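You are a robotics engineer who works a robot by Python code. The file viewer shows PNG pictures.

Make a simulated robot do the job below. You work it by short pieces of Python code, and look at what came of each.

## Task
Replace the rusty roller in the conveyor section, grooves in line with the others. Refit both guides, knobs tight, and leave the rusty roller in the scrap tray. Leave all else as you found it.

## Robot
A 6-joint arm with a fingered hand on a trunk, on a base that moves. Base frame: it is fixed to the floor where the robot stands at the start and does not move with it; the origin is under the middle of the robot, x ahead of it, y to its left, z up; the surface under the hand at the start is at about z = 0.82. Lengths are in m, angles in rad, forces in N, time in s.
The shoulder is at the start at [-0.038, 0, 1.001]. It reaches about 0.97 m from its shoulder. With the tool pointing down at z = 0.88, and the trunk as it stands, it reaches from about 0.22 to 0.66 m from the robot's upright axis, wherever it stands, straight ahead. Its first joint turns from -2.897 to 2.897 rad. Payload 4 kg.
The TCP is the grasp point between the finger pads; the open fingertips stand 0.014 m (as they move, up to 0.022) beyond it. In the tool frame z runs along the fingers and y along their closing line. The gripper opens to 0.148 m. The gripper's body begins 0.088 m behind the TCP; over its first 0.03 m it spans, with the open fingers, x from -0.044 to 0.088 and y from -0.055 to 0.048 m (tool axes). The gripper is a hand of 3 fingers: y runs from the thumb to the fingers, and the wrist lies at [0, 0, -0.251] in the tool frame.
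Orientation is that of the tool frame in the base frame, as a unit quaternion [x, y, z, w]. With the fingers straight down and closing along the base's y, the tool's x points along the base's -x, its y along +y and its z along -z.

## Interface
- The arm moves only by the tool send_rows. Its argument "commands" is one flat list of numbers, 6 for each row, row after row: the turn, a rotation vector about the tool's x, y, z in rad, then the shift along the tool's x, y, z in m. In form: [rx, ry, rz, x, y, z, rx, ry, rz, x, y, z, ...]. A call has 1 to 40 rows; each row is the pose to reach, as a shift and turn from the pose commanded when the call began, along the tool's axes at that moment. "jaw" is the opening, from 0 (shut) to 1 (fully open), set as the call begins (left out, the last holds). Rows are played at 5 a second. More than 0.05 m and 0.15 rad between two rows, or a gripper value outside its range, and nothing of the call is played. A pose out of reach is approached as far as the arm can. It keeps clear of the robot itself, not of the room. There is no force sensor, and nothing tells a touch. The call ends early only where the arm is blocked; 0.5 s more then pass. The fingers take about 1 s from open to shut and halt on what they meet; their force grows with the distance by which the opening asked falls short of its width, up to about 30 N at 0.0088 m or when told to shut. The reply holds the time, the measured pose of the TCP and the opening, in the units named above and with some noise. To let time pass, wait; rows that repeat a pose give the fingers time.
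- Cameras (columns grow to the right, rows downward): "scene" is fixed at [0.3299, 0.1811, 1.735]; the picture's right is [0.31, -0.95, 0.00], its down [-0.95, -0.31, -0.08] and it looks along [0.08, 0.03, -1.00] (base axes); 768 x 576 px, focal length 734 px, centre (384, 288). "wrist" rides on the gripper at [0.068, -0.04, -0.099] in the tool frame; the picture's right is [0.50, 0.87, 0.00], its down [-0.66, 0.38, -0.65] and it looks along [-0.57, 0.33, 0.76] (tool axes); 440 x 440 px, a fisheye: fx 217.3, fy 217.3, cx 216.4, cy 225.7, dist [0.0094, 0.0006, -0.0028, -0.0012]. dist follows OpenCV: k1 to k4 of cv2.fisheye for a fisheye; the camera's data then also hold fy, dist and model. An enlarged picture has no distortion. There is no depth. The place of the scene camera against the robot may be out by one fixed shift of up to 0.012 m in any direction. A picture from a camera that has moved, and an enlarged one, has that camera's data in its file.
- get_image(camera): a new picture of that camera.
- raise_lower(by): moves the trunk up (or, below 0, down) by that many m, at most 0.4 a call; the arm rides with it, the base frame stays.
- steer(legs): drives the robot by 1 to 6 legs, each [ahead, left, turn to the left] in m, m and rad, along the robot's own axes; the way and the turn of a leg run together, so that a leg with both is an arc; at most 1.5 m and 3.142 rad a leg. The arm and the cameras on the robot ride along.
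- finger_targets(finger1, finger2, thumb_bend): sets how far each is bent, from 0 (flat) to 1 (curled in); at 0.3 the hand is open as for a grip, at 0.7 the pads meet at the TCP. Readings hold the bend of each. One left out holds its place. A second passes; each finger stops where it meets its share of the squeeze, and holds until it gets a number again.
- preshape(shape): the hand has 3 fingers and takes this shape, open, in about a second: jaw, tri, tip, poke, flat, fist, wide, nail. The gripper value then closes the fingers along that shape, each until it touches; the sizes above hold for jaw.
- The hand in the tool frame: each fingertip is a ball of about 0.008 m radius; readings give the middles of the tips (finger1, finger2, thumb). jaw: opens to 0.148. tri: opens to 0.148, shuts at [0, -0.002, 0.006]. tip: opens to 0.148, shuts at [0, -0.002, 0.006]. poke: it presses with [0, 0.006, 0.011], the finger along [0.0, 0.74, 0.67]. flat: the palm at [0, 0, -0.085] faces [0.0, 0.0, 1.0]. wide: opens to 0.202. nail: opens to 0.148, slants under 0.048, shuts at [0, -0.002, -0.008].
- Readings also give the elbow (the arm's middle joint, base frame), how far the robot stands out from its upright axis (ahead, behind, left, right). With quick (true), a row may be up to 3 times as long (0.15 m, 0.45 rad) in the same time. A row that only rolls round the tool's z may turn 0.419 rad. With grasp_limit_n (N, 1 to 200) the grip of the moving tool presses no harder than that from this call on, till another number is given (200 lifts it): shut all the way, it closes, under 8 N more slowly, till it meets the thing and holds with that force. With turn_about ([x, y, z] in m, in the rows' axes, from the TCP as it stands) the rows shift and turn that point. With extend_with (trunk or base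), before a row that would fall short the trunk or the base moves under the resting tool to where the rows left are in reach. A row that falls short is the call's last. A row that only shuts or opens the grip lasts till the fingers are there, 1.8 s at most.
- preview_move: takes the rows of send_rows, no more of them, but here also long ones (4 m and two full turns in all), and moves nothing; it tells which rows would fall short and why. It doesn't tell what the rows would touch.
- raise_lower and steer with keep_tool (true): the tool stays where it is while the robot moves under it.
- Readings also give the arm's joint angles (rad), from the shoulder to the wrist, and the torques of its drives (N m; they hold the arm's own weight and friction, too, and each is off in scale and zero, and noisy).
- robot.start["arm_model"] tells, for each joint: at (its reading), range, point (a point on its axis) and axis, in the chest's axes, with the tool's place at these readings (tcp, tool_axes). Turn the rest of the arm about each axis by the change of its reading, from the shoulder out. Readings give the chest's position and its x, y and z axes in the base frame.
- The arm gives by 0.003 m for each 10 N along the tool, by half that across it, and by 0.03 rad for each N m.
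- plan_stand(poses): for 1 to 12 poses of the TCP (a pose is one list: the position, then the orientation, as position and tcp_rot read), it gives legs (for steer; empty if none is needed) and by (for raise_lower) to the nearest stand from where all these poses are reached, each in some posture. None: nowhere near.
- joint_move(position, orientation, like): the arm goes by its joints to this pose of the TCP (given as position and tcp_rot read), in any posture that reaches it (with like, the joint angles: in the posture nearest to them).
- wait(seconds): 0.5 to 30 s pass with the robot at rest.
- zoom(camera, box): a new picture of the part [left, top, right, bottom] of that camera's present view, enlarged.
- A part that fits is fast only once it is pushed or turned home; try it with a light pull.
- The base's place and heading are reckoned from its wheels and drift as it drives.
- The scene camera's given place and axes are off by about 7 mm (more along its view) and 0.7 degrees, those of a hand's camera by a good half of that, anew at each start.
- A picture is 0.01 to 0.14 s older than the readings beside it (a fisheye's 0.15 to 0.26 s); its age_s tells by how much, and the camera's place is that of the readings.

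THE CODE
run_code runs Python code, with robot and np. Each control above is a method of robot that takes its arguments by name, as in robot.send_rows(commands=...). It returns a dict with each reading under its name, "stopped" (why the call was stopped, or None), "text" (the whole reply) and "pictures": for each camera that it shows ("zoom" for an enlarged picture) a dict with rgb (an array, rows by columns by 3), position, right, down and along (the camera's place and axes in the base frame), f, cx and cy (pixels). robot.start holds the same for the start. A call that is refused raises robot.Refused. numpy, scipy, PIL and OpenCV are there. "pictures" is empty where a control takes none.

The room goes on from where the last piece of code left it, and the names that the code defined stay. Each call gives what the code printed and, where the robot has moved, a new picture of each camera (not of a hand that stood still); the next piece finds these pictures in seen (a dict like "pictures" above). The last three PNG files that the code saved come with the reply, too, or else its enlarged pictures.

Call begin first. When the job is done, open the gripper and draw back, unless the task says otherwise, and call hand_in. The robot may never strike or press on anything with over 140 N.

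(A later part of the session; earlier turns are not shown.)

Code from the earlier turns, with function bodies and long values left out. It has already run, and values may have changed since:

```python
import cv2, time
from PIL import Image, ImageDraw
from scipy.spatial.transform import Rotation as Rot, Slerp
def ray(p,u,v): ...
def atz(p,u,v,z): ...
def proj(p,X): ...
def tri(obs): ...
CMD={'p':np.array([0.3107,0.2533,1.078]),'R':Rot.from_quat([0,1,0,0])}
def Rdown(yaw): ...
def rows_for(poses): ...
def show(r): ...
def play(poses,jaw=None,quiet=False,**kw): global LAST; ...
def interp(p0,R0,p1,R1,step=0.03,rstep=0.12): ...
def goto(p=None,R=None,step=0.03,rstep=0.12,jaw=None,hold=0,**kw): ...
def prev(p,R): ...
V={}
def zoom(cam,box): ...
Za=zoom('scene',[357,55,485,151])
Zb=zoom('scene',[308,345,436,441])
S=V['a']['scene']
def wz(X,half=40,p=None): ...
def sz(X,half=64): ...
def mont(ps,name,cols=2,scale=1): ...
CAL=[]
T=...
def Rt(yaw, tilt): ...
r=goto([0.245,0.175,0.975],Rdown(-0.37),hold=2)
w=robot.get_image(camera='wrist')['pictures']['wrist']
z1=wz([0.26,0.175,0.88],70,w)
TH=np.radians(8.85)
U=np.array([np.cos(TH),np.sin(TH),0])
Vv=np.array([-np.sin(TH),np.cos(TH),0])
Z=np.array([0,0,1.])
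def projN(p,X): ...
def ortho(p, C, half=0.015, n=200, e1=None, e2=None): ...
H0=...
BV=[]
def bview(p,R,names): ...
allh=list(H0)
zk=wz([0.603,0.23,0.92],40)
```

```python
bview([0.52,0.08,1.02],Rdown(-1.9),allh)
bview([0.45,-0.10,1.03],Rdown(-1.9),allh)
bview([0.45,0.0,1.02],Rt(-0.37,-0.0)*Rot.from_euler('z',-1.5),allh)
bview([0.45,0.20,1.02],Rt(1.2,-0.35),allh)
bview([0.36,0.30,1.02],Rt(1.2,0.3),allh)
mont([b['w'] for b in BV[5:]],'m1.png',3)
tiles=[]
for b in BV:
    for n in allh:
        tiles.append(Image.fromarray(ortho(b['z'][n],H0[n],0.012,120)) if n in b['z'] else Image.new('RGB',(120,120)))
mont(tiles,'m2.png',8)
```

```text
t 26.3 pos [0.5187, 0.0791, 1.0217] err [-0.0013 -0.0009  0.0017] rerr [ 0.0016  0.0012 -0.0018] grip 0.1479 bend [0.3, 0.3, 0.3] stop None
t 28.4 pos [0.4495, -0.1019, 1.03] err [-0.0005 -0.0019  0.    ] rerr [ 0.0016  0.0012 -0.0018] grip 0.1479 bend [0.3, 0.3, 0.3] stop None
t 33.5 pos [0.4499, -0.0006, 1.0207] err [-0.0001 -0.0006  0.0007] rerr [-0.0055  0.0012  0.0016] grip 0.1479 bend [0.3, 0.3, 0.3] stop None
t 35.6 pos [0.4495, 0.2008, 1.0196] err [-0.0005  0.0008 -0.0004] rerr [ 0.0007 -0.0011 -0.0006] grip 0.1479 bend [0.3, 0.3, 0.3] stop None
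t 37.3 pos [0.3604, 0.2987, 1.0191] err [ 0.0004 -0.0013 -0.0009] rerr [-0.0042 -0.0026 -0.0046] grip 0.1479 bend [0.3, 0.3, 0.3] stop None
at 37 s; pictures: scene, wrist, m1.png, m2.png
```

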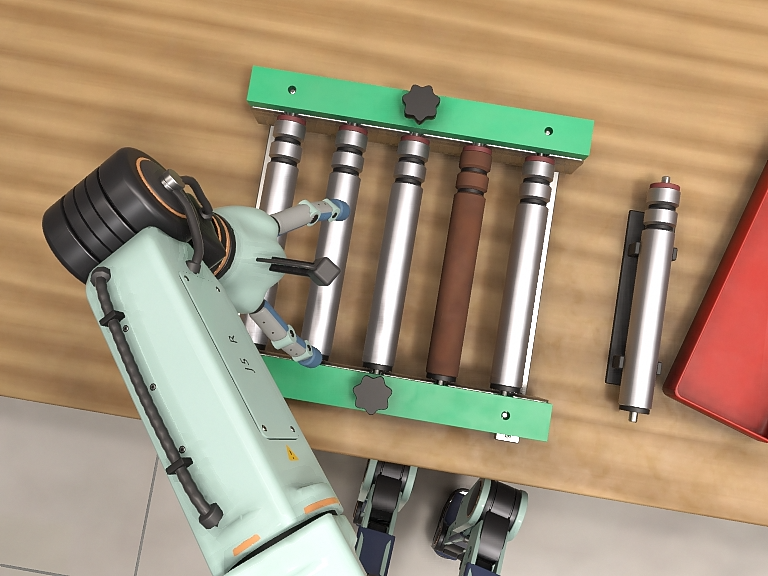

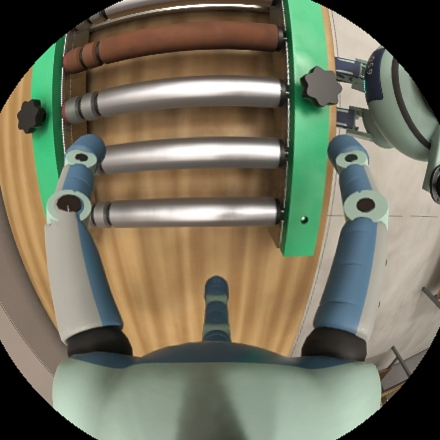

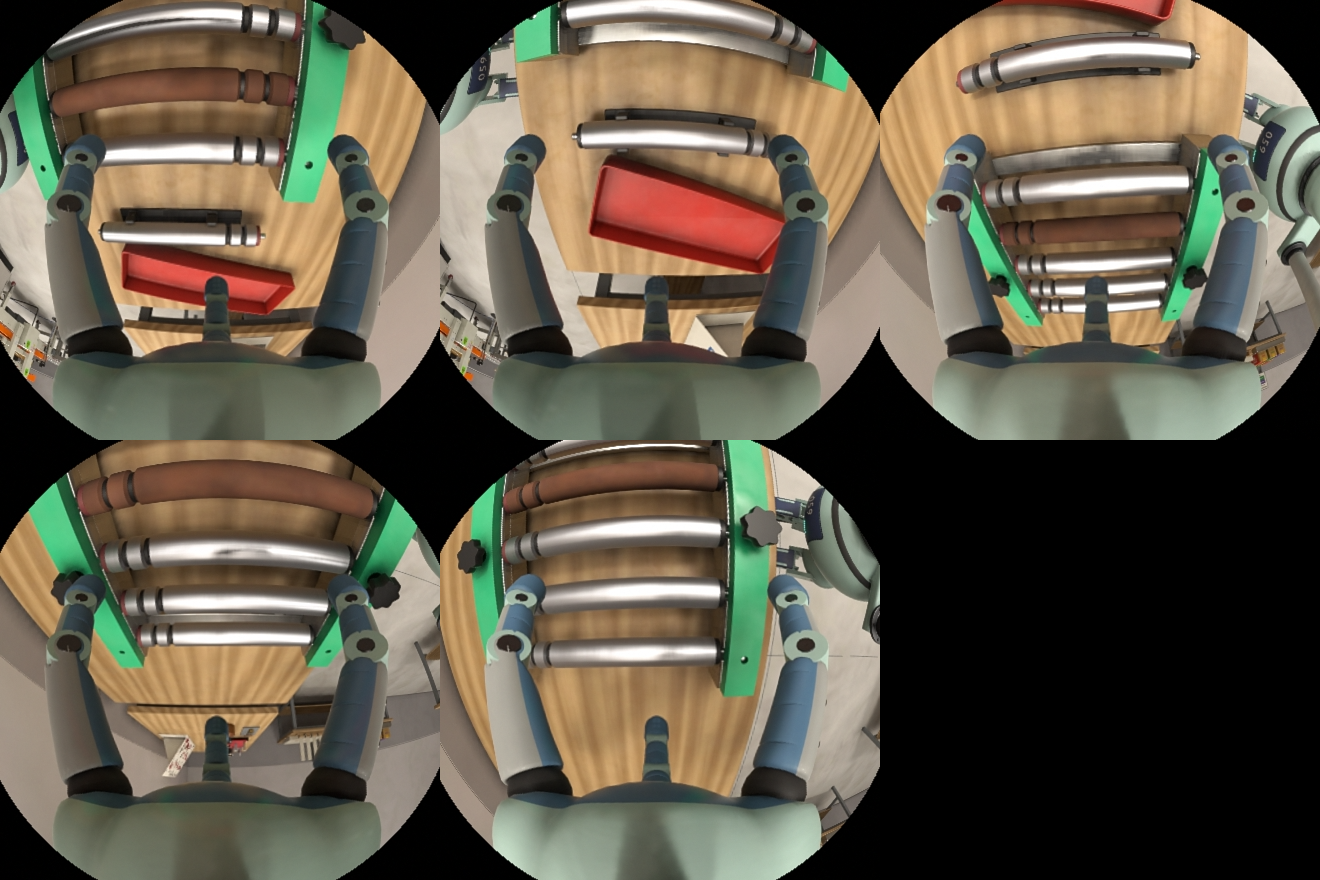

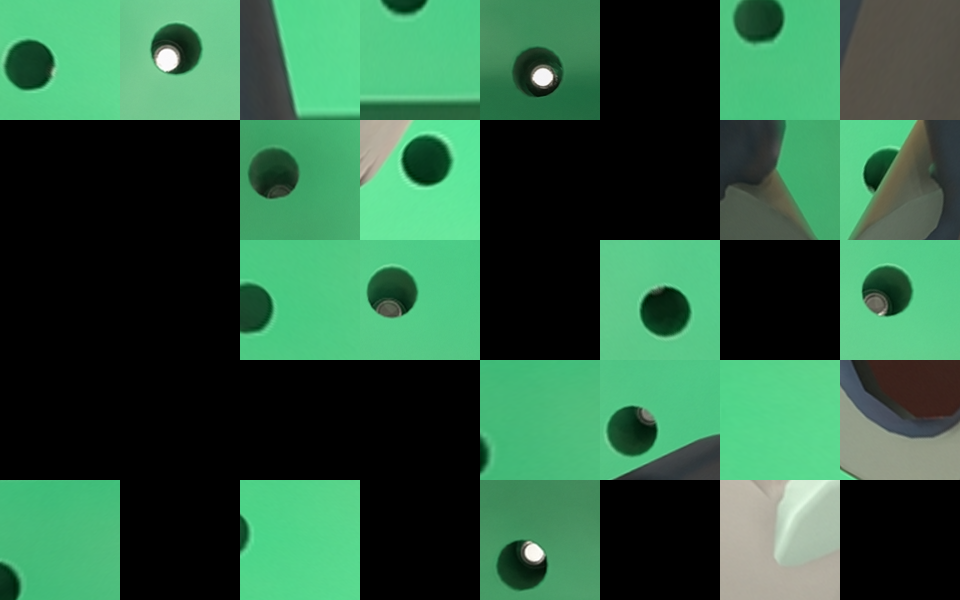

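```python
from scipy.optimize import least_squares
def findhole(p,C,half=0.022,n=220,rad=0.005):
    im=ortho(p,C,half,n).astype(np.float32); g=cv2.GaussianBlur(im[:,:,1]-0.6*im[:,:,0],(0,0),0.8)
    rp=rad/(2*half/n);k=int(rp+6);yy,xx=np.mgrid[-k:k+1,-k:k+1];rr=np.hypot(xx,yy)
    out=np.exp(-((rr-rp-2)/1.5)**2);inn=np.exp(-((rr-rp+2)/1.5)**2)
    sc=cv2.filter2D(np.log(np.maximum(g,0)+10),-1,(out/out.sum()-inn/inn.sum()).astype(np.float32),borderType=cv2.BORDER_REPLICATE)
    j,i=np.unravel_index(sc.argmax(),sc.shape)
    di=dj=0
    if 0<i<n-1 and 0<j<n-1:
        di=0.5*(sc[j,i-1]-sc[j,i+1])/(sc[j,i-1]-2*sc[j,i]+sc[j,i+1]);dj=0.5*(sc[j-1,i]-sc[j+1,i])/(sc[j-1,i]-2*sc[j,i]+sc[j+1,i])
    X=np.array(C)+((i+di)-(n-1)/2)*2*half/n*(-Vv)+((j+dj)-(n-1)/2)*2*half/n*(-U)
    I=Image.fromarray(im.clip(0,255).astype(np.uint8));ImageDraw.Draw(I).ellipse([i-rp,j-rp,i+rp,j+rp],outline=(255,0,0))
    return X,sc.max(),I
OBS=[];tiles=[]
for k,b in enumerate(BV):
    for n in b['z']:
        X,s,I=findhole(b['z'][n],H0[n]);ImageDraw.Draw(I).text((2,2),f'{len(OBS)} v{k} {n} {s:.2f}',fill=(255,255,0))
        OBS.append((k,n,X,s));tiles.append(I)
mont(tiles,'m1.png',6)
```

```text
at 37 s; pictures: m1.png
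```

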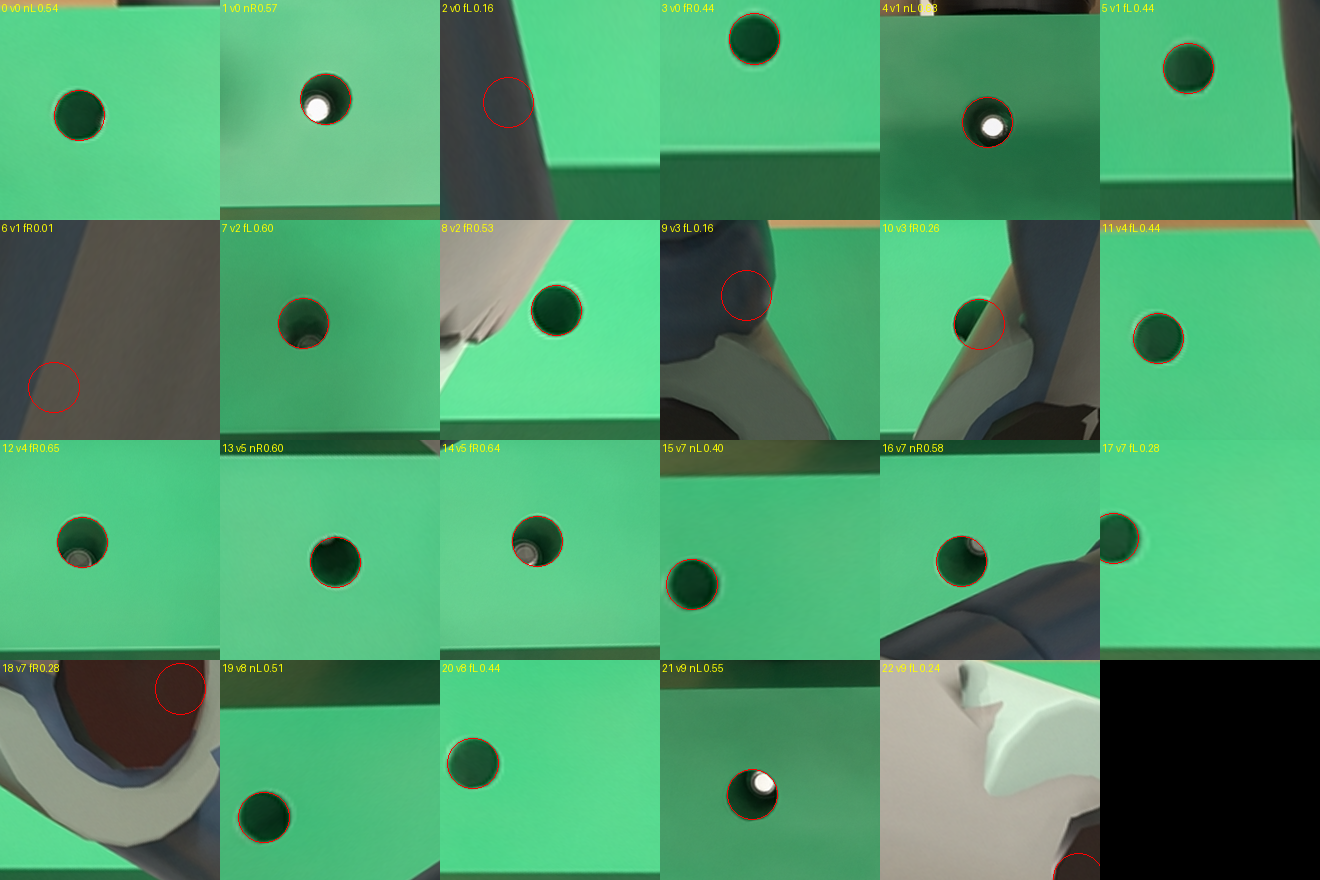

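```python
def camR(p): return np.stack([p['right'],p['down'],p['along']],1)
def corr(p,dt,dr):
    q=dict(p);M=camR(p);u_,s_,vt=np.linalg.svd(M);M=u_@vt
    q['position']=p['position']+M@dt;M2=M@Rot.from_rotvec(dr).as_matrix()
    q['right'],q['down'],q['along']=M2.T;return q
good=[0,1,3,4,5,7,8,11,12,13,14,15,16,19,20,21]
obs=[]
for i in good:
    k,n,X,s=OBS[i];p=BV[k]['z'][n];obs.append((k,n,p,proj(p,X)))
for j,(c,t) in enumerate(zip(CAL,T)):
    m=np.mean([atz(c['z'],u,v,0.939) for u,v in t],0);obs.append((10+j,'nk',c['z'],proj(c['z'],m)))
names=allh+['nk'];nv=14
def unpack(x):return x[:3],x[3:6],dict(zip(names,x[6:21].reshape(-1,3))),x[21:].reshape(nv,6)
def res(x):
    dt,dr,P,E=unpack(x);r=[]
    for k,n,p,uv in obs:
        q=corr(p,dt+E[k,:3],dr+E[k,3:]);o,d=ray(q,*uv);e=P[n]-o;r+=list(np.cross(d,e/np.linalg.norm(e))/0.0012)
    r+=list(dt/0.004)+list(dr/0.007)+list((E[:,:3]/0.0005).ravel())+list((E[:,3:]/0.0015).ravel())
    zs=np.array([P[n][2] for n in allh]);r+=list((zs-zs.mean())/0.0003)
    return np.array(r)
x0=np.r_[np.zeros(6),np.array([H0[n] for n in allh]+[[0.273,0.178,0.939]]).ravel(),np.zeros(nv*6)]
sol=least_squares(res,x0,x_scale=0.001);DT,DR,P,E=unpack(sol.x)
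print(DT,DR,sol.cost);print(P);print(np.sqrt(np.diag(np.linalg.inv(sol.jac.T@sol.jac)))[:21])
for a,b in(('nL','nR'),('fL','fR'),('fL','nL'),('fR','nR')):
    d=P[a]-P[b];print(a,b,np.linalg.norm(d),np.degrees(np.arctan2(d[1],d[0])))
print((P['nL']+P['nR'])/2,(P['fL']+P['fR'])/2)
print(E.round(4))
```

```text
[-0.001   0.0024 -0.0008] [ 0.0101  0.0018 -0.0009] 15.761243432461994
{'nL': array([0.2473, 0.3278, 0.9105]), 'nR': array([0.2972, 0.0305, 0.9105]), 'fL': array([0.5719, 0.3819, 0.9106]), 'fR': array([0.6212, 0.0852, 0.9106]), 'nk': array([0.2732, 0.1784, 0.9393])}
[0.0004 0.0012 0.0013 0.0019 0.0018 0.0016 0.0006 0.0005 0.0018 0.0005 0.0005 0.0018 0.0007 0.0007 0.0017 0.0006 0.0005 0.0018 0.0003 0.0003 0.002 ]
nL nR 0.30150268139083153 99.5233628071341
fL fR 0.30084967182683414 99.4326191978527
fL nL 0.3290572057443159 9.462896210264661
fR nR 0.3285806861295075 9.576742067012677
[0.2723 0.1792 0.9105] [0.5966 0.2335 0.9106]
[[-0.      0.0001  0.0007  0.0001 -0.0004 -0.0002]
 [ 0.0008  0.0004  0.0001 -0.0007  0.001   0.001 ]
 [ 0.0001 -0.0003 -0.0001  0.0007 -0.0001 -0.0001]
 [-0.      0.      0.      0.      0.      0.    ]
 [-0.      0.0006  0.0002 -0.0012 -0.0004  0.0006]
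 [-0.0002  0.     -0.0002  0.0001 -0.0009 -0.    ]
 [ 0.     -0.      0.      0.      0.      0.    ]
 [ 0.0002 -0.0001 -0.0003 -0.0004  0.0009 -0.    ]
 [ 0.0003 -0.0004 -0.0002  0.0013  0.0011 -0.0005]
 [ 0.0004 -0.0003 -0.0002  0.0007  0.001  -0.0003]
 [-0.0006 -0.0004 -0.0001  0.0006 -0.0009 -0.0002]
 [-0.0001  0.0005  0.0001 -0.0009 -0.0002 -0.    ]
 [-0.0002  0.0003  0.0001 -0.0005 -0.0003 -0.0001]
 [-0.0004 -0.0005 -0.0001  0.0008 -0.0007 -0.0001]]
at 37 s; pictures: none, as the robot has not moved
```

```python
TH=np.radians(9.5)
U=np.array([np.cos(TH),np.sin(TH),0]);Vv=np.array([-np.sin(TH),np.cos(TH),0])
O=np.array([0.2726,0.1789,0])
def W(u,v,z):return O+u*U+v*Vv+z*Z
def L(X):d=np.array(X)-O;return np.array([d@U,d@Vv,d[2]])
HP={n:P[n].copy() for n in P}
for n in P:print(n,L(P[n]))
def cw(p):return corr(p,DT,DR)
r=goto([0.30,0.50,1.05],Rdown(0),rstep=0.14)
so=[]
for n in allh:
    z=sz(atz(S,*{'nL':(241,370.5),'nR':(505.5,415),'fL':(292,89.5),'fR':(548.5,131)}[n],0.91),64)
    X,s,I=findhole(z,P[n]);so.append((P[n],z,proj(z,X)));print(n,s,X-P[n])
so.append((P['nk'],Zb,np.array([387.,297.])))
so.append((np.r_[(P['fL']+P['fR'])[:2]/2,0.9393],Za,np.array([386.,281.])))
def res2(x):
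    r=[]
    for X,p,uv in so:r+=list((proj(corr(p,x[:3],x[3:]),X)-uv)/2.5)
    return np.r_[r,x[:3]/0.009,x[3:]/0.012]
s2=least_squares(res2,np.zeros(6),x_scale=0.001);print(s2.x,s2.fun)
SD=s2.x
def cs(p):return corr(p,SD[:3],SD[3:])
Sc=cs(S)
Image.fromarray(ortho(Sc,W(0.164,0,0.91),0.3,1200)).save('m1.png')
```

```text
nL [-0.0003  0.1511  0.9105]
nR [-0.0002 -0.1504  0.9105]
fL [0.3287 0.1509 0.9106]
fR [ 0.3284 -0.15    0.9106]
nk [ 0.0005 -0.0006  0.9393]
t 39.6 pos [0.2989, 0.4991, 1.0513] err [-0.0011 -0.0009  0.0013] rerr [-0.     0.002 -0.002] grip 0.1479 bend [0.3, 0.3, 0.3] stop None
nL 0.6654599 [ 0.0104 -0.0021  0.    ]
nR 0.6390352 [ 0.006  -0.0004  0.    ]
fL 0.62414855 [ 0.0087 -0.0063  0.    ]
fR 0.6051336 [ 0.0056 -0.0052  0.    ]
[ 0.0027  0.0017 -0.0056 -0.0056 -0.0093 -0.0127] [-0.3624  0.0598  0.0703  0.278  -0.0998 -0.5292  0.391   0.3661  0.8757 -0.6069 -0.8821  0.4534  0.2985  0.1896 -0.6258 -0.4636 -0.7714 -1.0597]
at 40 s; pictures: scene, wrist, m1.png
```

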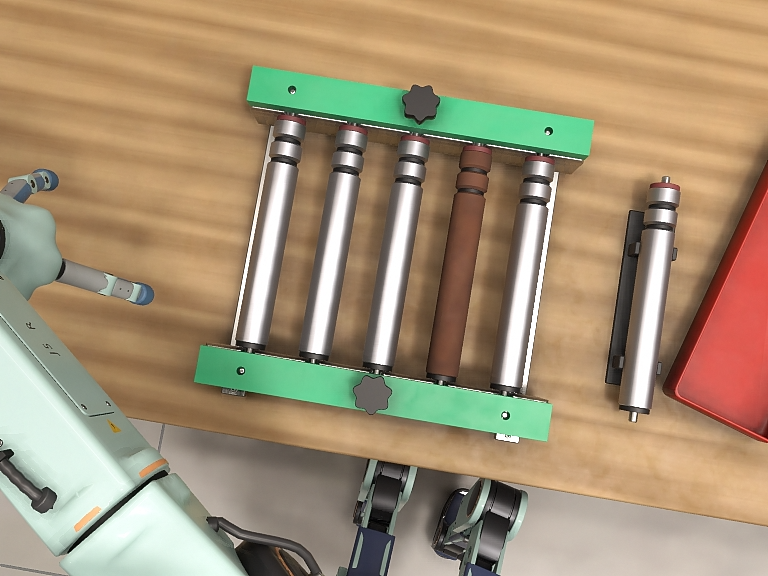

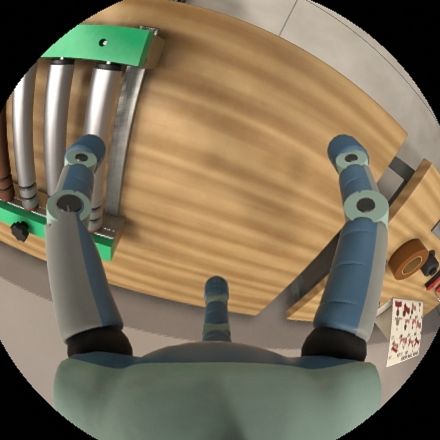

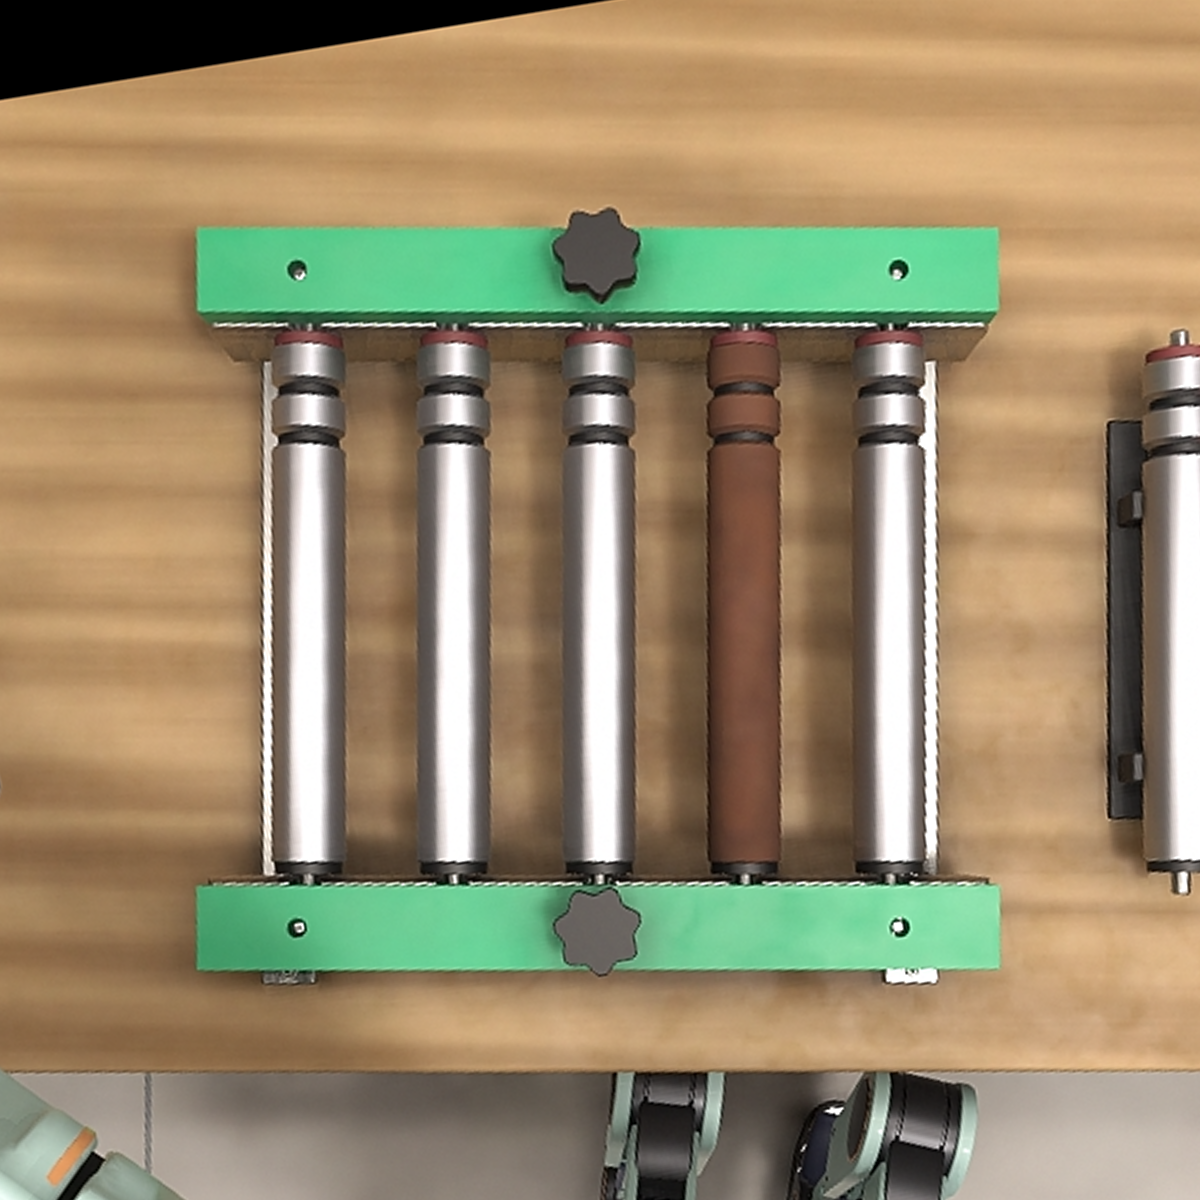

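```python
for nm,p in dict(fk=W(0.3287,0,0.94),fkup=W(0.3287,0,1.02),fg=W(0.3287,0,0.91),nk=W(0,0,0.94),spare=W(0.16,-0.31,0.87),tray=[0.53,-0.25,0.88]).items():
    print(nm,end=' ');prev(p,Rdown(0))
FT=[]
for j in (0.8,0.6,0.5,0.4,0.3,0.2,0.1,0.0):
    r=goto(jaw=j,hold=3,quiet=True);print(j,r['grip_width'],r['bend'],r['fingertips']);FT.append(r)
r=robot.preshape(shape='tri');print(r['fingertips'])
for j in (0.6,0.4,0.3,0.2,0.0):
    r=goto(jaw=j,hold=3,quiet=True);print(j,r['grip_width'],r['bend'],r['fingertips'])
r=goto(jaw=0.35,hold=3)
```

```text
fk every row is in reach
fingertips at the last pose, as now bent (base frame): [[0.526, 0.273, 0.934], [0.668, 0.273, 0.934], [0.597, 0.15, 0.934]]
fkup would fall short: row 1 (row 1: the arm is stretched; short by 0.007 m and 0.0 rad; the last pose is in reach with the trunk moved by 0.15 m; with extend_with the robot looks for a place from which the rows are in reach)
fingertips at the last pose, as now bent (base frame): [[0.526, 0.273, 1.014], [0.668, 0.273, 1.014], [0.597, 0.15, 1.014]]
fg every row is in reach
fingertips at the last pose, as now bent (base frame): [[0.526, 0.273, 0.904], [0.668, 0.273, 0.904], [0.597, 0.15, 0.904]]
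nk every row is in reach
fingertips at the last pose, as now bent (base frame): [[0.201, 0.219, 0.934], [0.343, 0.219, 0.934], [0.273, 0.096, 0.934]]
spare every row is in reach
fingertips at the last pose, as now bent (base frame): [[0.411, -0.06, 0.864], [0.553, -0.06, 0.864], [0.482, -0.183, 0.864]]
tray every row is in reach
fingertips at the last pose, as now bent (base frame): [[0.459, -0.21, 0.874], [0.601, -0.21, 0.874], [0.53, -0.333, 0.874]]
0.8 0.1154 [0.38, 0.38, 0.39] [[0.0579, 0.0327, 0.0062], [-0.0584, 0.0328, 0.0057], [0.0002, -0.0672, 0.0062]]
0.6 0.0884 [0.46, 0.46, 0.46] [[0.0452, 0.0254, 0.0055], [-0.045, 0.0256, 0.0067], [0.0, -0.0528, 0.0053]]
0.5 0.073 [0.5, 0.5, 0.5] [[0.0383, 0.0218, 0.006], [-0.0381, 0.0224, 0.0059], [0.0001, -0.0444, 0.0063]]
0.4 0.0585 [0.54, 0.54, 0.54] [[0.0324, 0.0189, 0.0062], [-0.0314, 0.0175, 0.0049], [0.0, -0.0376, 0.0059]]
0.3 0.0443 [0.58, 0.58, 0.58] [[0.0258, 0.0156, 0.0066], [-0.0258, 0.015, 0.0059], [0.0002, -0.0301, 0.0058]]
0.2 0.0296 [0.62, 0.62, 0.62] [[0.0201, 0.0109, 0.0064], [-0.0192, 0.0106, 0.0061], [0.0007, -0.0233, 0.0055]]
0.1 0.0146 [0.66, 0.66, 0.66] [[0.013, 0.008, 0.006], [-0.0135, 0.0083, 0.0065], [-0.0001, -0.0154, 0.0061]]
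0.0 0.0 [0.71, 0.71, 0.7] [[0.0046, 0.0043, 0.0058], [-0.0049, 0.0051, 0.0057], [0.0, -0.005, 0.0051]]
[[0.0657, 0.0377, 0.0085], [-0.0653, 0.0378, 0.008], [-0.0005, -0.0762, 0.0087]]
0.6 0.0884 [0.46, 0.46, 0.46] [[0.0447, 0.0257, 0.0068], [-0.044, 0.0266, 0.0058], [0.0, -0.0525, 0.0061]]
0.4 0.0594 [0.54, 0.54, 0.54] [[0.0315, 0.0192, 0.0057], [-0.0319, 0.0179, 0.0063], [-0.0003, -0.0384, 0.0067]]
0.3 0.0439 [0.58, 0.58, 0.58] [[0.0258, 0.0146, 0.0052], [-0.026, 0.0154, 0.0065], [0.0, -0.0294, 0.0052]]
0.2 0.0302 [0.62, 0.62, 0.62] [[0.0193, 0.0111, 0.0057], [-0.0201, 0.0109, 0.0061], [0.0003, -0.0233, 0.0062]]
0.0 0.0001 [0.71, 0.7, 0.7] [[0.0052, 0.0035, 0.0063], [-0.0055, 0.0036, 0.006], [-0.0008, -0.0031, 0.0064]]
t 63.8 pos [0.2992, 0.4988, 1.0512] err [-0.0008 -0.0012  0.0012] rerr [0.004 0.004 0.002] grip 0.0517 bend [0.56, 0.56, 0.56] stop None
at 64 s; pictures: scene, wrist
```

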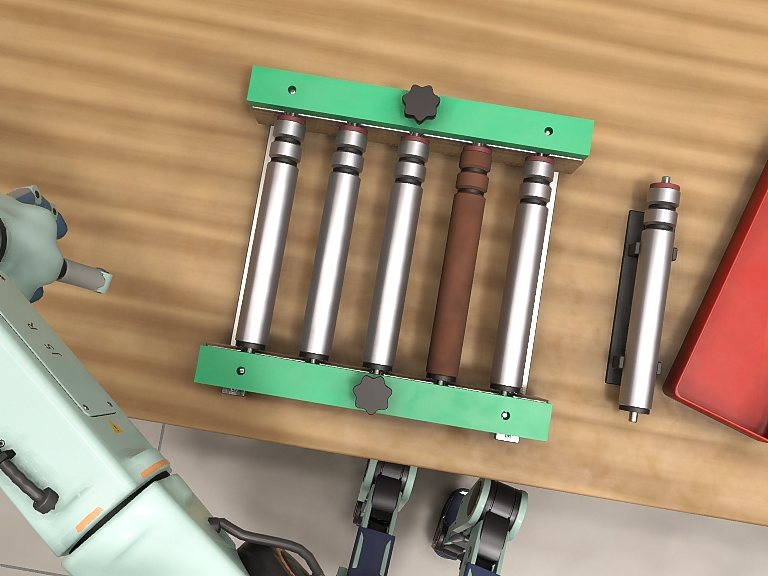

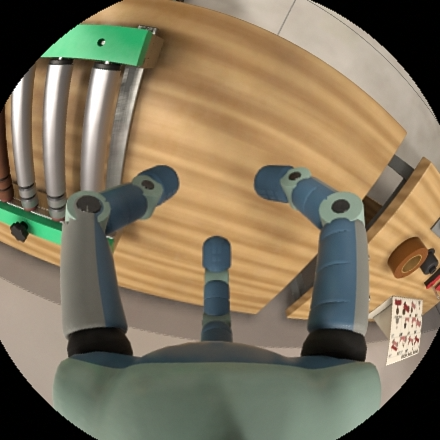

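```python
CMD['p']=CMD['p']+np.array([-0.0003,-0.001,0])
def yawnow():
    x=CMD['R'].apply([-1,0,0]);return np.arctan2(x[1],x[0])
YAW=0.0
def roll_to(y,rstep=0.4,dz=0,**kw):
    global YAW
    n=int(max(1,np.ceil(abs(y-YAW)/rstep)));p=CMD['p'].copy()
    ps=[(p+Z*dz*k/n,Rdown(YAW+(y-YAW)*k/n)) for k in range(1,n+1)]
    r=None
    m=max(1,int(3.0/(abs(y-YAW)/n+1e-9)))
    for i in range(0,n,m):
        r=play(ps[i:i+m],quiet=(i+m<n),**kw)
        if r['stopped']:break
    YAW=YAW+(y-YAW)*min(n,i+m)/n
    return r
r=goto(W(0,0,1.0),Rdown(0),jaw=0.5)
r=roll_to(-3.6)
r=goto(W(0,0,0.955),step=0.015,hold=1)
r=goto(W(0,0,0.938),step=0.006,hold=2);print(r['joint angles'],r['joint torques'])
z=wz(W(0,0,0.93),70)
```

```text
t 66.5 pos [0.2721, 0.1791, 0.9996] err [-0.0005  0.0002 -0.0004] rerr [0.004 0.004 0.002] grip 0.0731 bend [0.5, 0.5, 0.5] stop None
t 69.3 pos [0.2728, 0.1791, 0.9994] err [ 0.0002  0.0002 -0.0006] rerr [-0.0005 -0.0019 -0.0015] grip 0.0731 bend [0.5, 0.5, 0.5] stop None
t 70.7 pos [0.2722, 0.1785, 0.9553] err [-0.0004 -0.0004  0.0003] rerr [-0.0005 -0.0019 -0.0015] grip 0.0731 bend [0.5, 0.5, 0.5] stop None
t 71.8 pos [0.2734, 0.1777, 0.9388] err [ 0.0008 -0.0012  0.0008] rerr [-0.0005 -0.0019 -0.0015] grip 0.0731 bend [0.5, 0.5, 0.5] stop None
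[-0.592, -0.101, 0.0, 2.168, -0.141, 0.915, 2.698] [-1.07, -9.91, -0.42, -6.6, -0.1, -0.06, -0.1]
at 72 s; pictures: scene, wrist, 117_zoom.png
```

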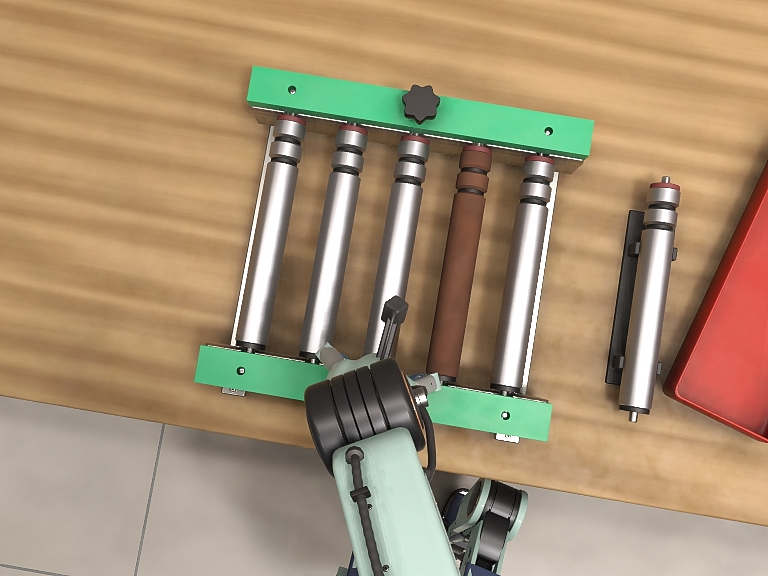

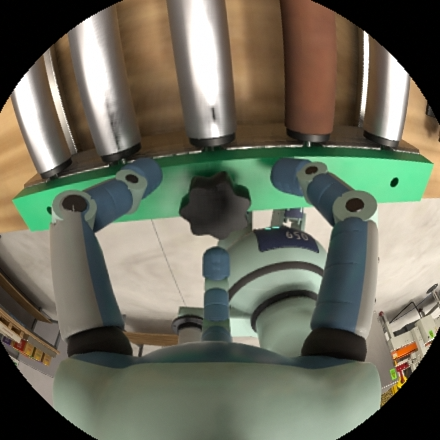

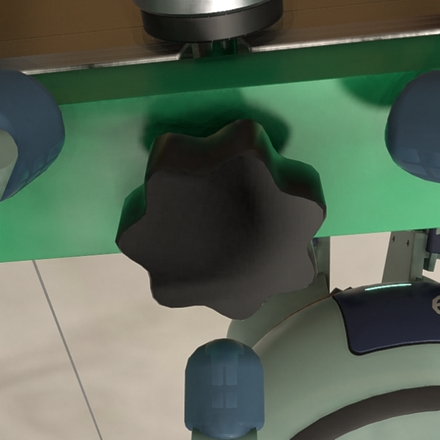

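```python
r=goto(jaw=0.0,hold=5);print(r['fingertips'],r['joint torques'])
za=wz(W(0,0,0.93),70)
for k in range(4):
    r=roll_to(YAW+0.2,rstep=0.1);print(r['joint angles'][-1],r['joint torques'])
zb=wz(W(0,0,0.93),70)
mont([za,zb],'m1.png')
```

```text
t 74.4 pos [0.2734, 0.1782, 0.9384] err [ 0.0008 -0.0007  0.0004] rerr [ 0.0015 -0.0024 -0.0015] grip 0.0371 bend [0.61, 0.61, 0.6] stop None
[[0.0221, 0.0131, 0.0048], [-0.0213, 0.013, 0.0051], [-0.0001, -0.0262, 0.0057]] [-0.19, -9.6, -0.28, -7.22, -0.37, 0.13, -0.04]
t 76.1 pos [0.2737, 0.1778, 0.9384] err [ 0.0011 -0.0011  0.0004] rerr [ 0.0037 -0.0025  0.0018] grip 0.0373 bend [0.61, 0.61, 0.6] stop None
2.489 [-1.03, -10.38, -0.48, -8.25, -0.08, -0.08, 0.02]
t 77.2 pos [0.2736, 0.1772, 0.9386] err [ 0.001  -0.0017  0.0006] rerr [ 0.0039 -0.0041 -0.0016] grip 0.0366 bend [0.61, 0.62, 0.6] stop None
2.292 [-1.37, -10.23, 0.03, -7.21, 0.13, 0.37, 0.0]
t 78.3 pos [0.2739, 0.1772, 0.9385] err [ 0.0013 -0.0017  0.0005] rerr [ 0.002   0.0001 -0.0015] grip 0.0369 bend [0.61, 0.62, 0.6] stop None
2.089 [-1.72, -10.39, -0.35, -7.73, 0.12, -0.02, -0.09]
t 79.2 pos [0.2738, 0.1794, 0.9379] err [ 0.0012  0.0005 -0.0001] rerr [ 0.002   0.0003 -0.006 ] grip 0.0366 bend [0.61, 0.62, 0.6] stop None
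1.897 [-2.02, -10.02, -0.18, -7.96, 0.73, -0.04, 0.03]
at 79 s; pictures: scene, wrist, m1.png
```

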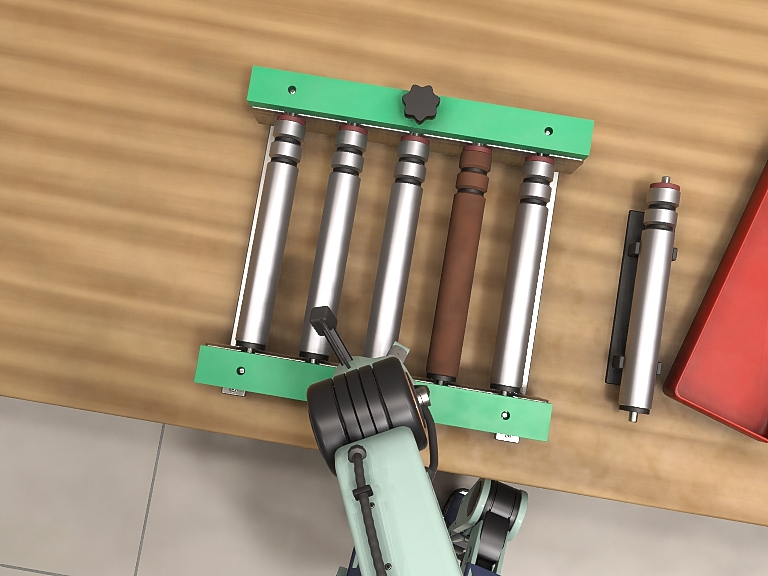

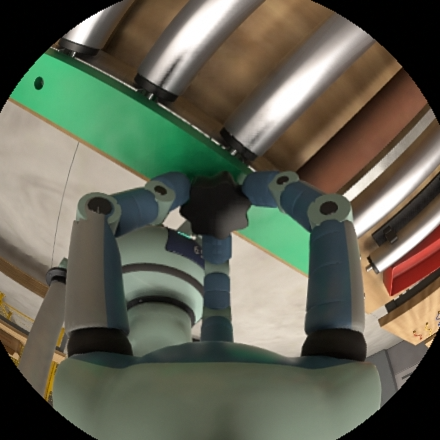

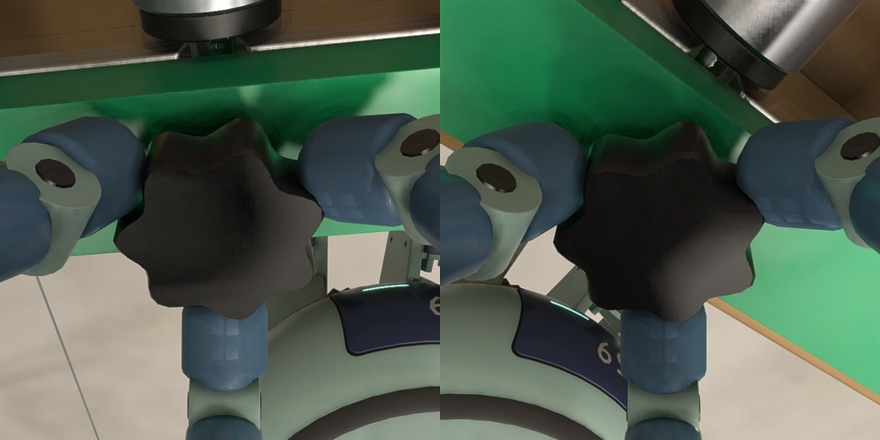

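```python
for y in (-1.6,-0.4,0.8,1.786):
    r=roll_to(y,rstep=0.3,dz=0.0003);print(r['joint angles'][-1],r['joint torques'])
zc=wz(W(0,0,0.93),70)
r=goto(jaw=0.45,hold=3)
r=roll_to(-3.6)
r=goto(W(0,0,0.938),hold=2)
zd=wz(W(0,0,0.93),70)
mont([z,zd,zc],'m1.png',3)
```

```text
t 80.4 pos [0.275, 0.1793, 0.9383] err [0.0024 0.0004 0.    ] rerr [ 0.0014 -0.0043  0.0009] grip 0.0371 bend [0.61, 0.62, 0.6] stop None
0.693 [-2.99, -10.1, -0.44, -5.41, 0.88, 1.02, -0.05]
t 81.7 pos [0.275, 0.1791, 0.9372] err [ 0.0024  0.0002 -0.0014] rerr [ 0.0031 -0.0047 -0.0007] grip 0.0371 bend [0.61, 0.61, 0.6] stop None
-0.504 [-1.26, -10.28, -0.16, -4.81, 0.26, 1.68, 0.02]
t 82.8 pos [0.2745, 0.1817, 0.9389] err [0.0019 0.0028 0.    ] rerr [-0.0013 -0.0071 -0.0007] grip 0.0369 bend [0.61, 0.62, 0.6] stop None
-1.695 [-0.13, -10.77, -0.67, -5.37, -0.74, 1.36, -0.05]
t 84.0 pos [0.2725, 0.1804, 0.9389] err [-0.0001  0.0015 -0.0003] rerr [ 0.0031 -0.0025 -0.0054] grip 0.0367 bend [0.61, 0.62, 0.6] stop None
-2.684 [0.55, -10.38, -0.02, -8.28, -0.59, 0.16, -0.03]
t 86.4 pos [0.2729, 0.1798, 0.9393] err [0.0003 0.0009 0.0001] rerr [ 0.0044 -0.001   0.003 ] grip 0.0673 bend [0.52, 0.52, 0.52] stop None
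t 90.3 pos [0.2729, 0.1793, 0.9396] err [0.0003 0.0004 0.0004] rerr [-0.0029 -0.0034 -0.0034] grip 0.0673 bend [0.52, 0.52, 0.52] stop None
t 91.0 pos [0.2735, 0.1789, 0.9381] err [0.0009 0.     0.0001] rerr [-0.0005 -0.0019 -0.0034] grip 0.0673 bend [0.52, 0.52, 0.52] stop None
at 91 s; pictures: scene, wrist, m1.png
```

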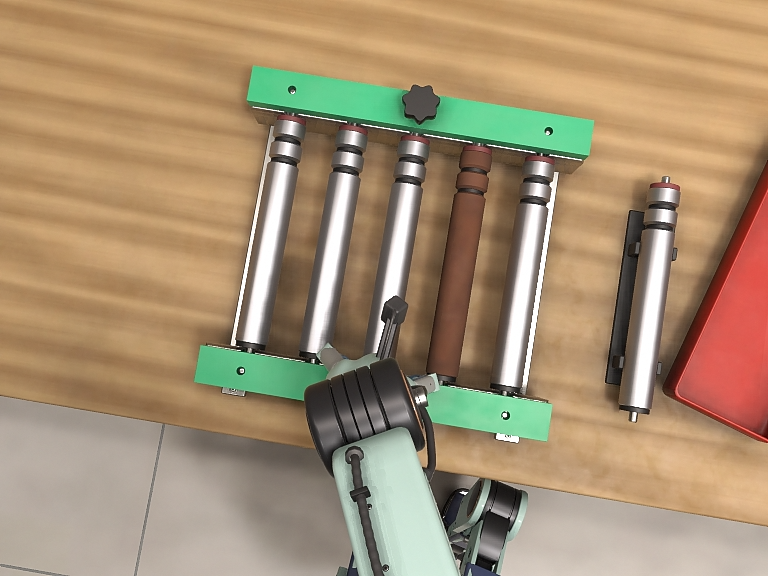

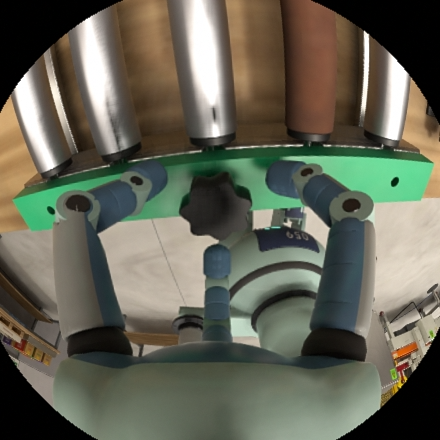

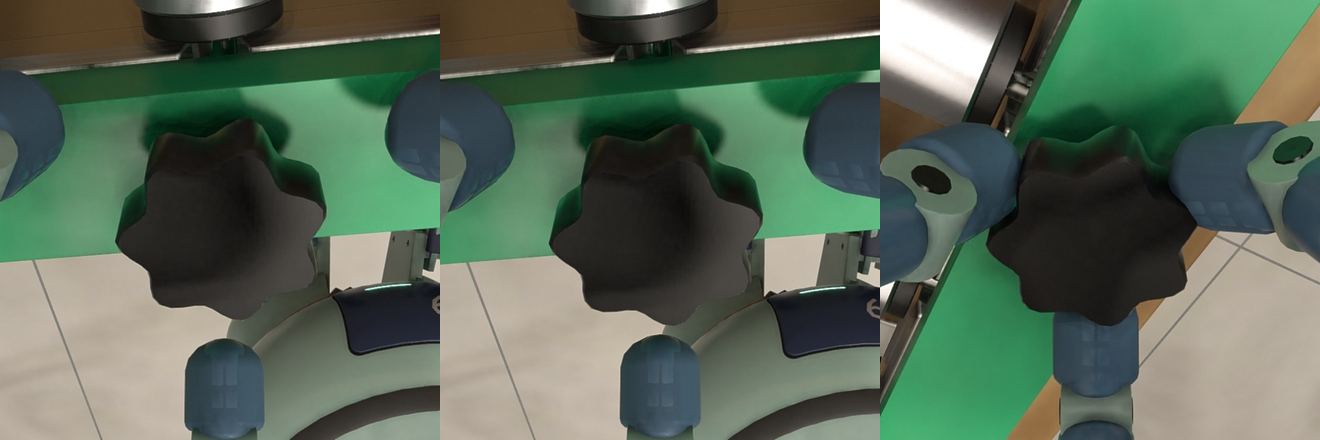

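```python
def avg(n=4):
    rs=[robot.get_image(camera='wrist') for i in range(n)]
    return np.mean([r['position'] for r in rs],0),np.mean([r['joint torques'] for r in rs],0),rs[-1]
def unscrew(u,z,y0,y1,lim=15):
    if abs(YAW-y0)>1e-6: roll_to(y0)
    goto(W(u,0,z),hold=1,quiet=True)
    r=goto(jaw=0.0,hold=5,grasp_limit_n=lim)
    r=roll_to(y1,rstep=0.3,dz=0.001)
    p0,t0,_=avg();a=wz(W(u,0,0.93),70)
    goto(CMD['p']+Z*0.004,step=0.002,hold=2,quiet=True)
    p1,t1,_=avg();b=wz(W(u,0,0.93),70)
    print('pull 4mm -> moved',p1-p0,'dtorque',t1-t0)
    mont([a,b],'m1.png')
    return (p1-p0)[2]
unscrew(0,0.9385,-3.6,1.786)
```

```text
t 93.9 pos [0.2735, 0.1788, 0.9378] err [ 0.0009 -0.0001 -0.0007] rerr [-0.0005 -0.0019 -0.0015] grip 0.0386 bend [0.6, 0.61, 0.59] stop None
t 98.3 pos [0.2722, 0.1807, 0.9397] err [-0.0004  0.0018  0.0002] rerr [ 0.0062 -0.005   0.0045] grip 0.0382 bend [0.61, 0.61, 0.6] stop None
Traceback (most recent call last):
  File "code19", line 15, in <module>
    unscrew(0,0.9385,-3.6,1.786)
    ~~~~~~~^^^^^^^^^^^^^^^^^^^^^
  File "code19", line 9, in unscrew
    p0,t0,_=avg();a=wz(W(u,0,0.93),70)
            ~~~^^
  File "code19", line 3, in avg
    return np.mean([r['position'] for r in rs],0),np.mean([r['joint torques'] for r in rs],0),rs[-1]
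                    ~^^^^^^^^^^^^
KeyError: 'position'
at 98 s; pictures: scene, wrist
```

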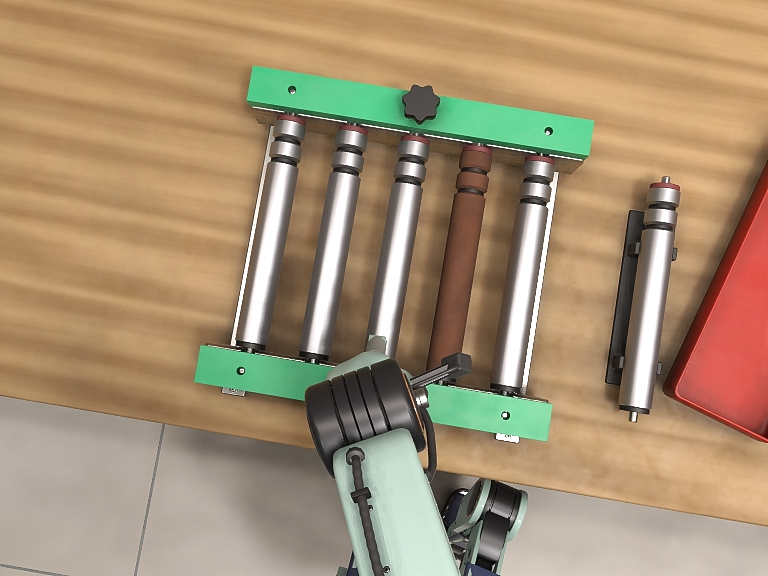

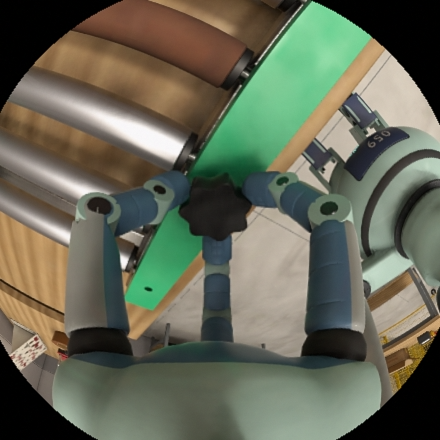

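```python
def avg(n=3):
    rs=[robot.wait(seconds=0.5) for i in range(n)]
    return np.mean([r['position'] for r in rs],0),np.mean([r['joint torques'] for r in rs],0),rs[-1]
def pull(u):
    p0,t0,_=avg();a=wz(W(u,0,0.93),70)
    goto(CMD['p']+Z*0.004,step=0.002,hold=2,quiet=True)
    p1,t1,r=avg();b=wz(W(u,0,0.93),70)
    print('pull 4mm -> moved',p1-p0,'dtorque',t1-t0,r['fingertips'])
    mont([a,b],'m1.png')
    return (p1-p0)[2]
def unscrew(u,z,y0,y1,lim=15):
    if abs(YAW-y0)>1e-6: roll_to(y0)
    goto(W(u,0,z),hold=1,quiet=True)
    r=goto(jaw=0.0,hold=5,grasp_limit_n=lim)
    r=roll_to(y1,rstep=0.3,dz=0.001)
    return pull(u)
pull(0)
```

```text
pull 4mm -> moved [-0.0004 -0.001  -0.0001] dtorque [ 0.2533 -2.6333  0.1067 -1.6167 -0.1     0.2267 -0.02  ] [[0.0216, 0.0129, 0.0051], [-0.0213, 0.0132, 0.0055], [0.0002, -0.0268, 0.0059]]
at 103 s; pictures: scene, wrist, m1.png
```

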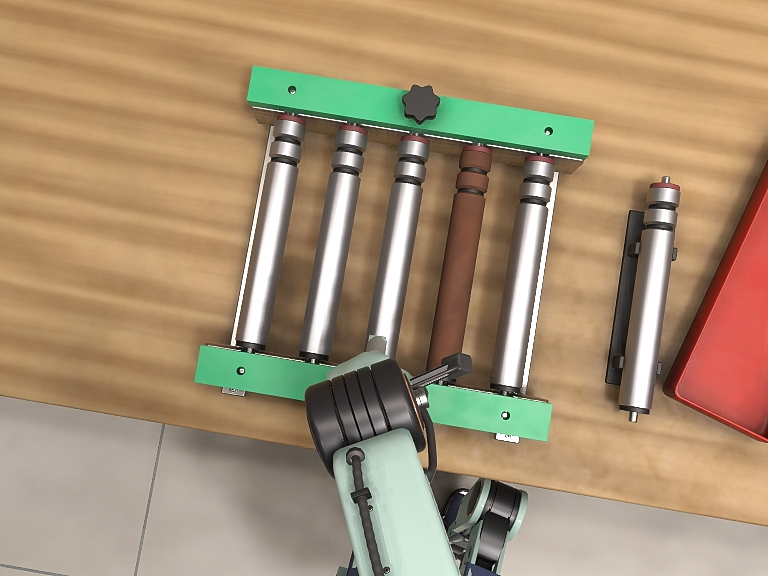

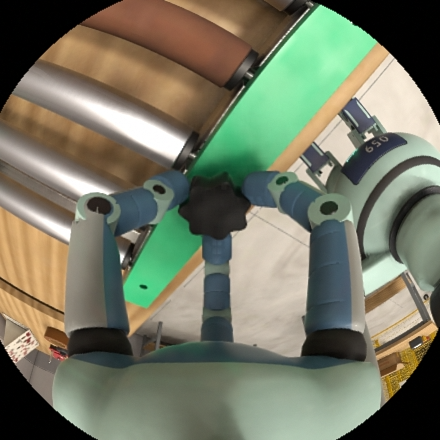

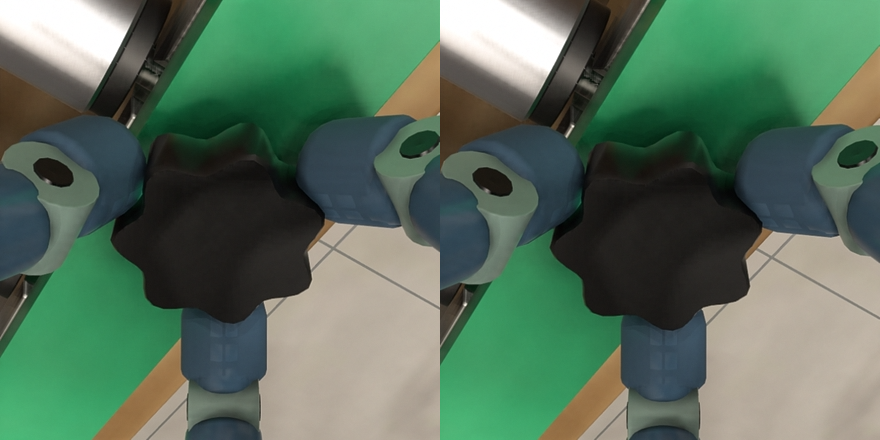

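```python
def release(dz=-0.004):
    goto(CMD['p']+Z*dz,hold=0,quiet=True);goto(jaw=0.45,hold=3,quiet=True)
release()
unscrew(0,0.9395,-3.6,1.786)
```

```text
t 108.4 pos [0.2732, 0.1796, 0.9391] err [ 0.0006  0.0007 -0.0004] rerr [0.0005 0.0019 0.0005] grip 0.0665 bend [0.52, 0.52, 0.52] stop None
t 111.7 pos [0.2732, 0.1797, 0.9387] err [ 0.0006  0.0008 -0.0008] rerr [0.0005 0.0019 0.0024] grip 0.0379 bend [0.61, 0.61, 0.59] stop None
t 116.3 pos [0.2729, 0.1803, 0.9401] err [ 0.0003  0.0014 -0.0004] rerr [ 0.0016 -0.0013  0.003 ] grip 0.0377 bend [0.61, 0.61, 0.6] stop None
pull 4mm -> moved [-0.0008  0.0001  0.001 ] dtorque [-0.16   -3.3633  0.0533 -2.7933 -0.08    0.15   -0.0033] [[0.0221, 0.0133, 0.0045], [-0.0213, 0.0113, 0.0043], [0.0, -0.0268, 0.0061]]
at 120 s; pictures: scene, wrist, m1.png
```

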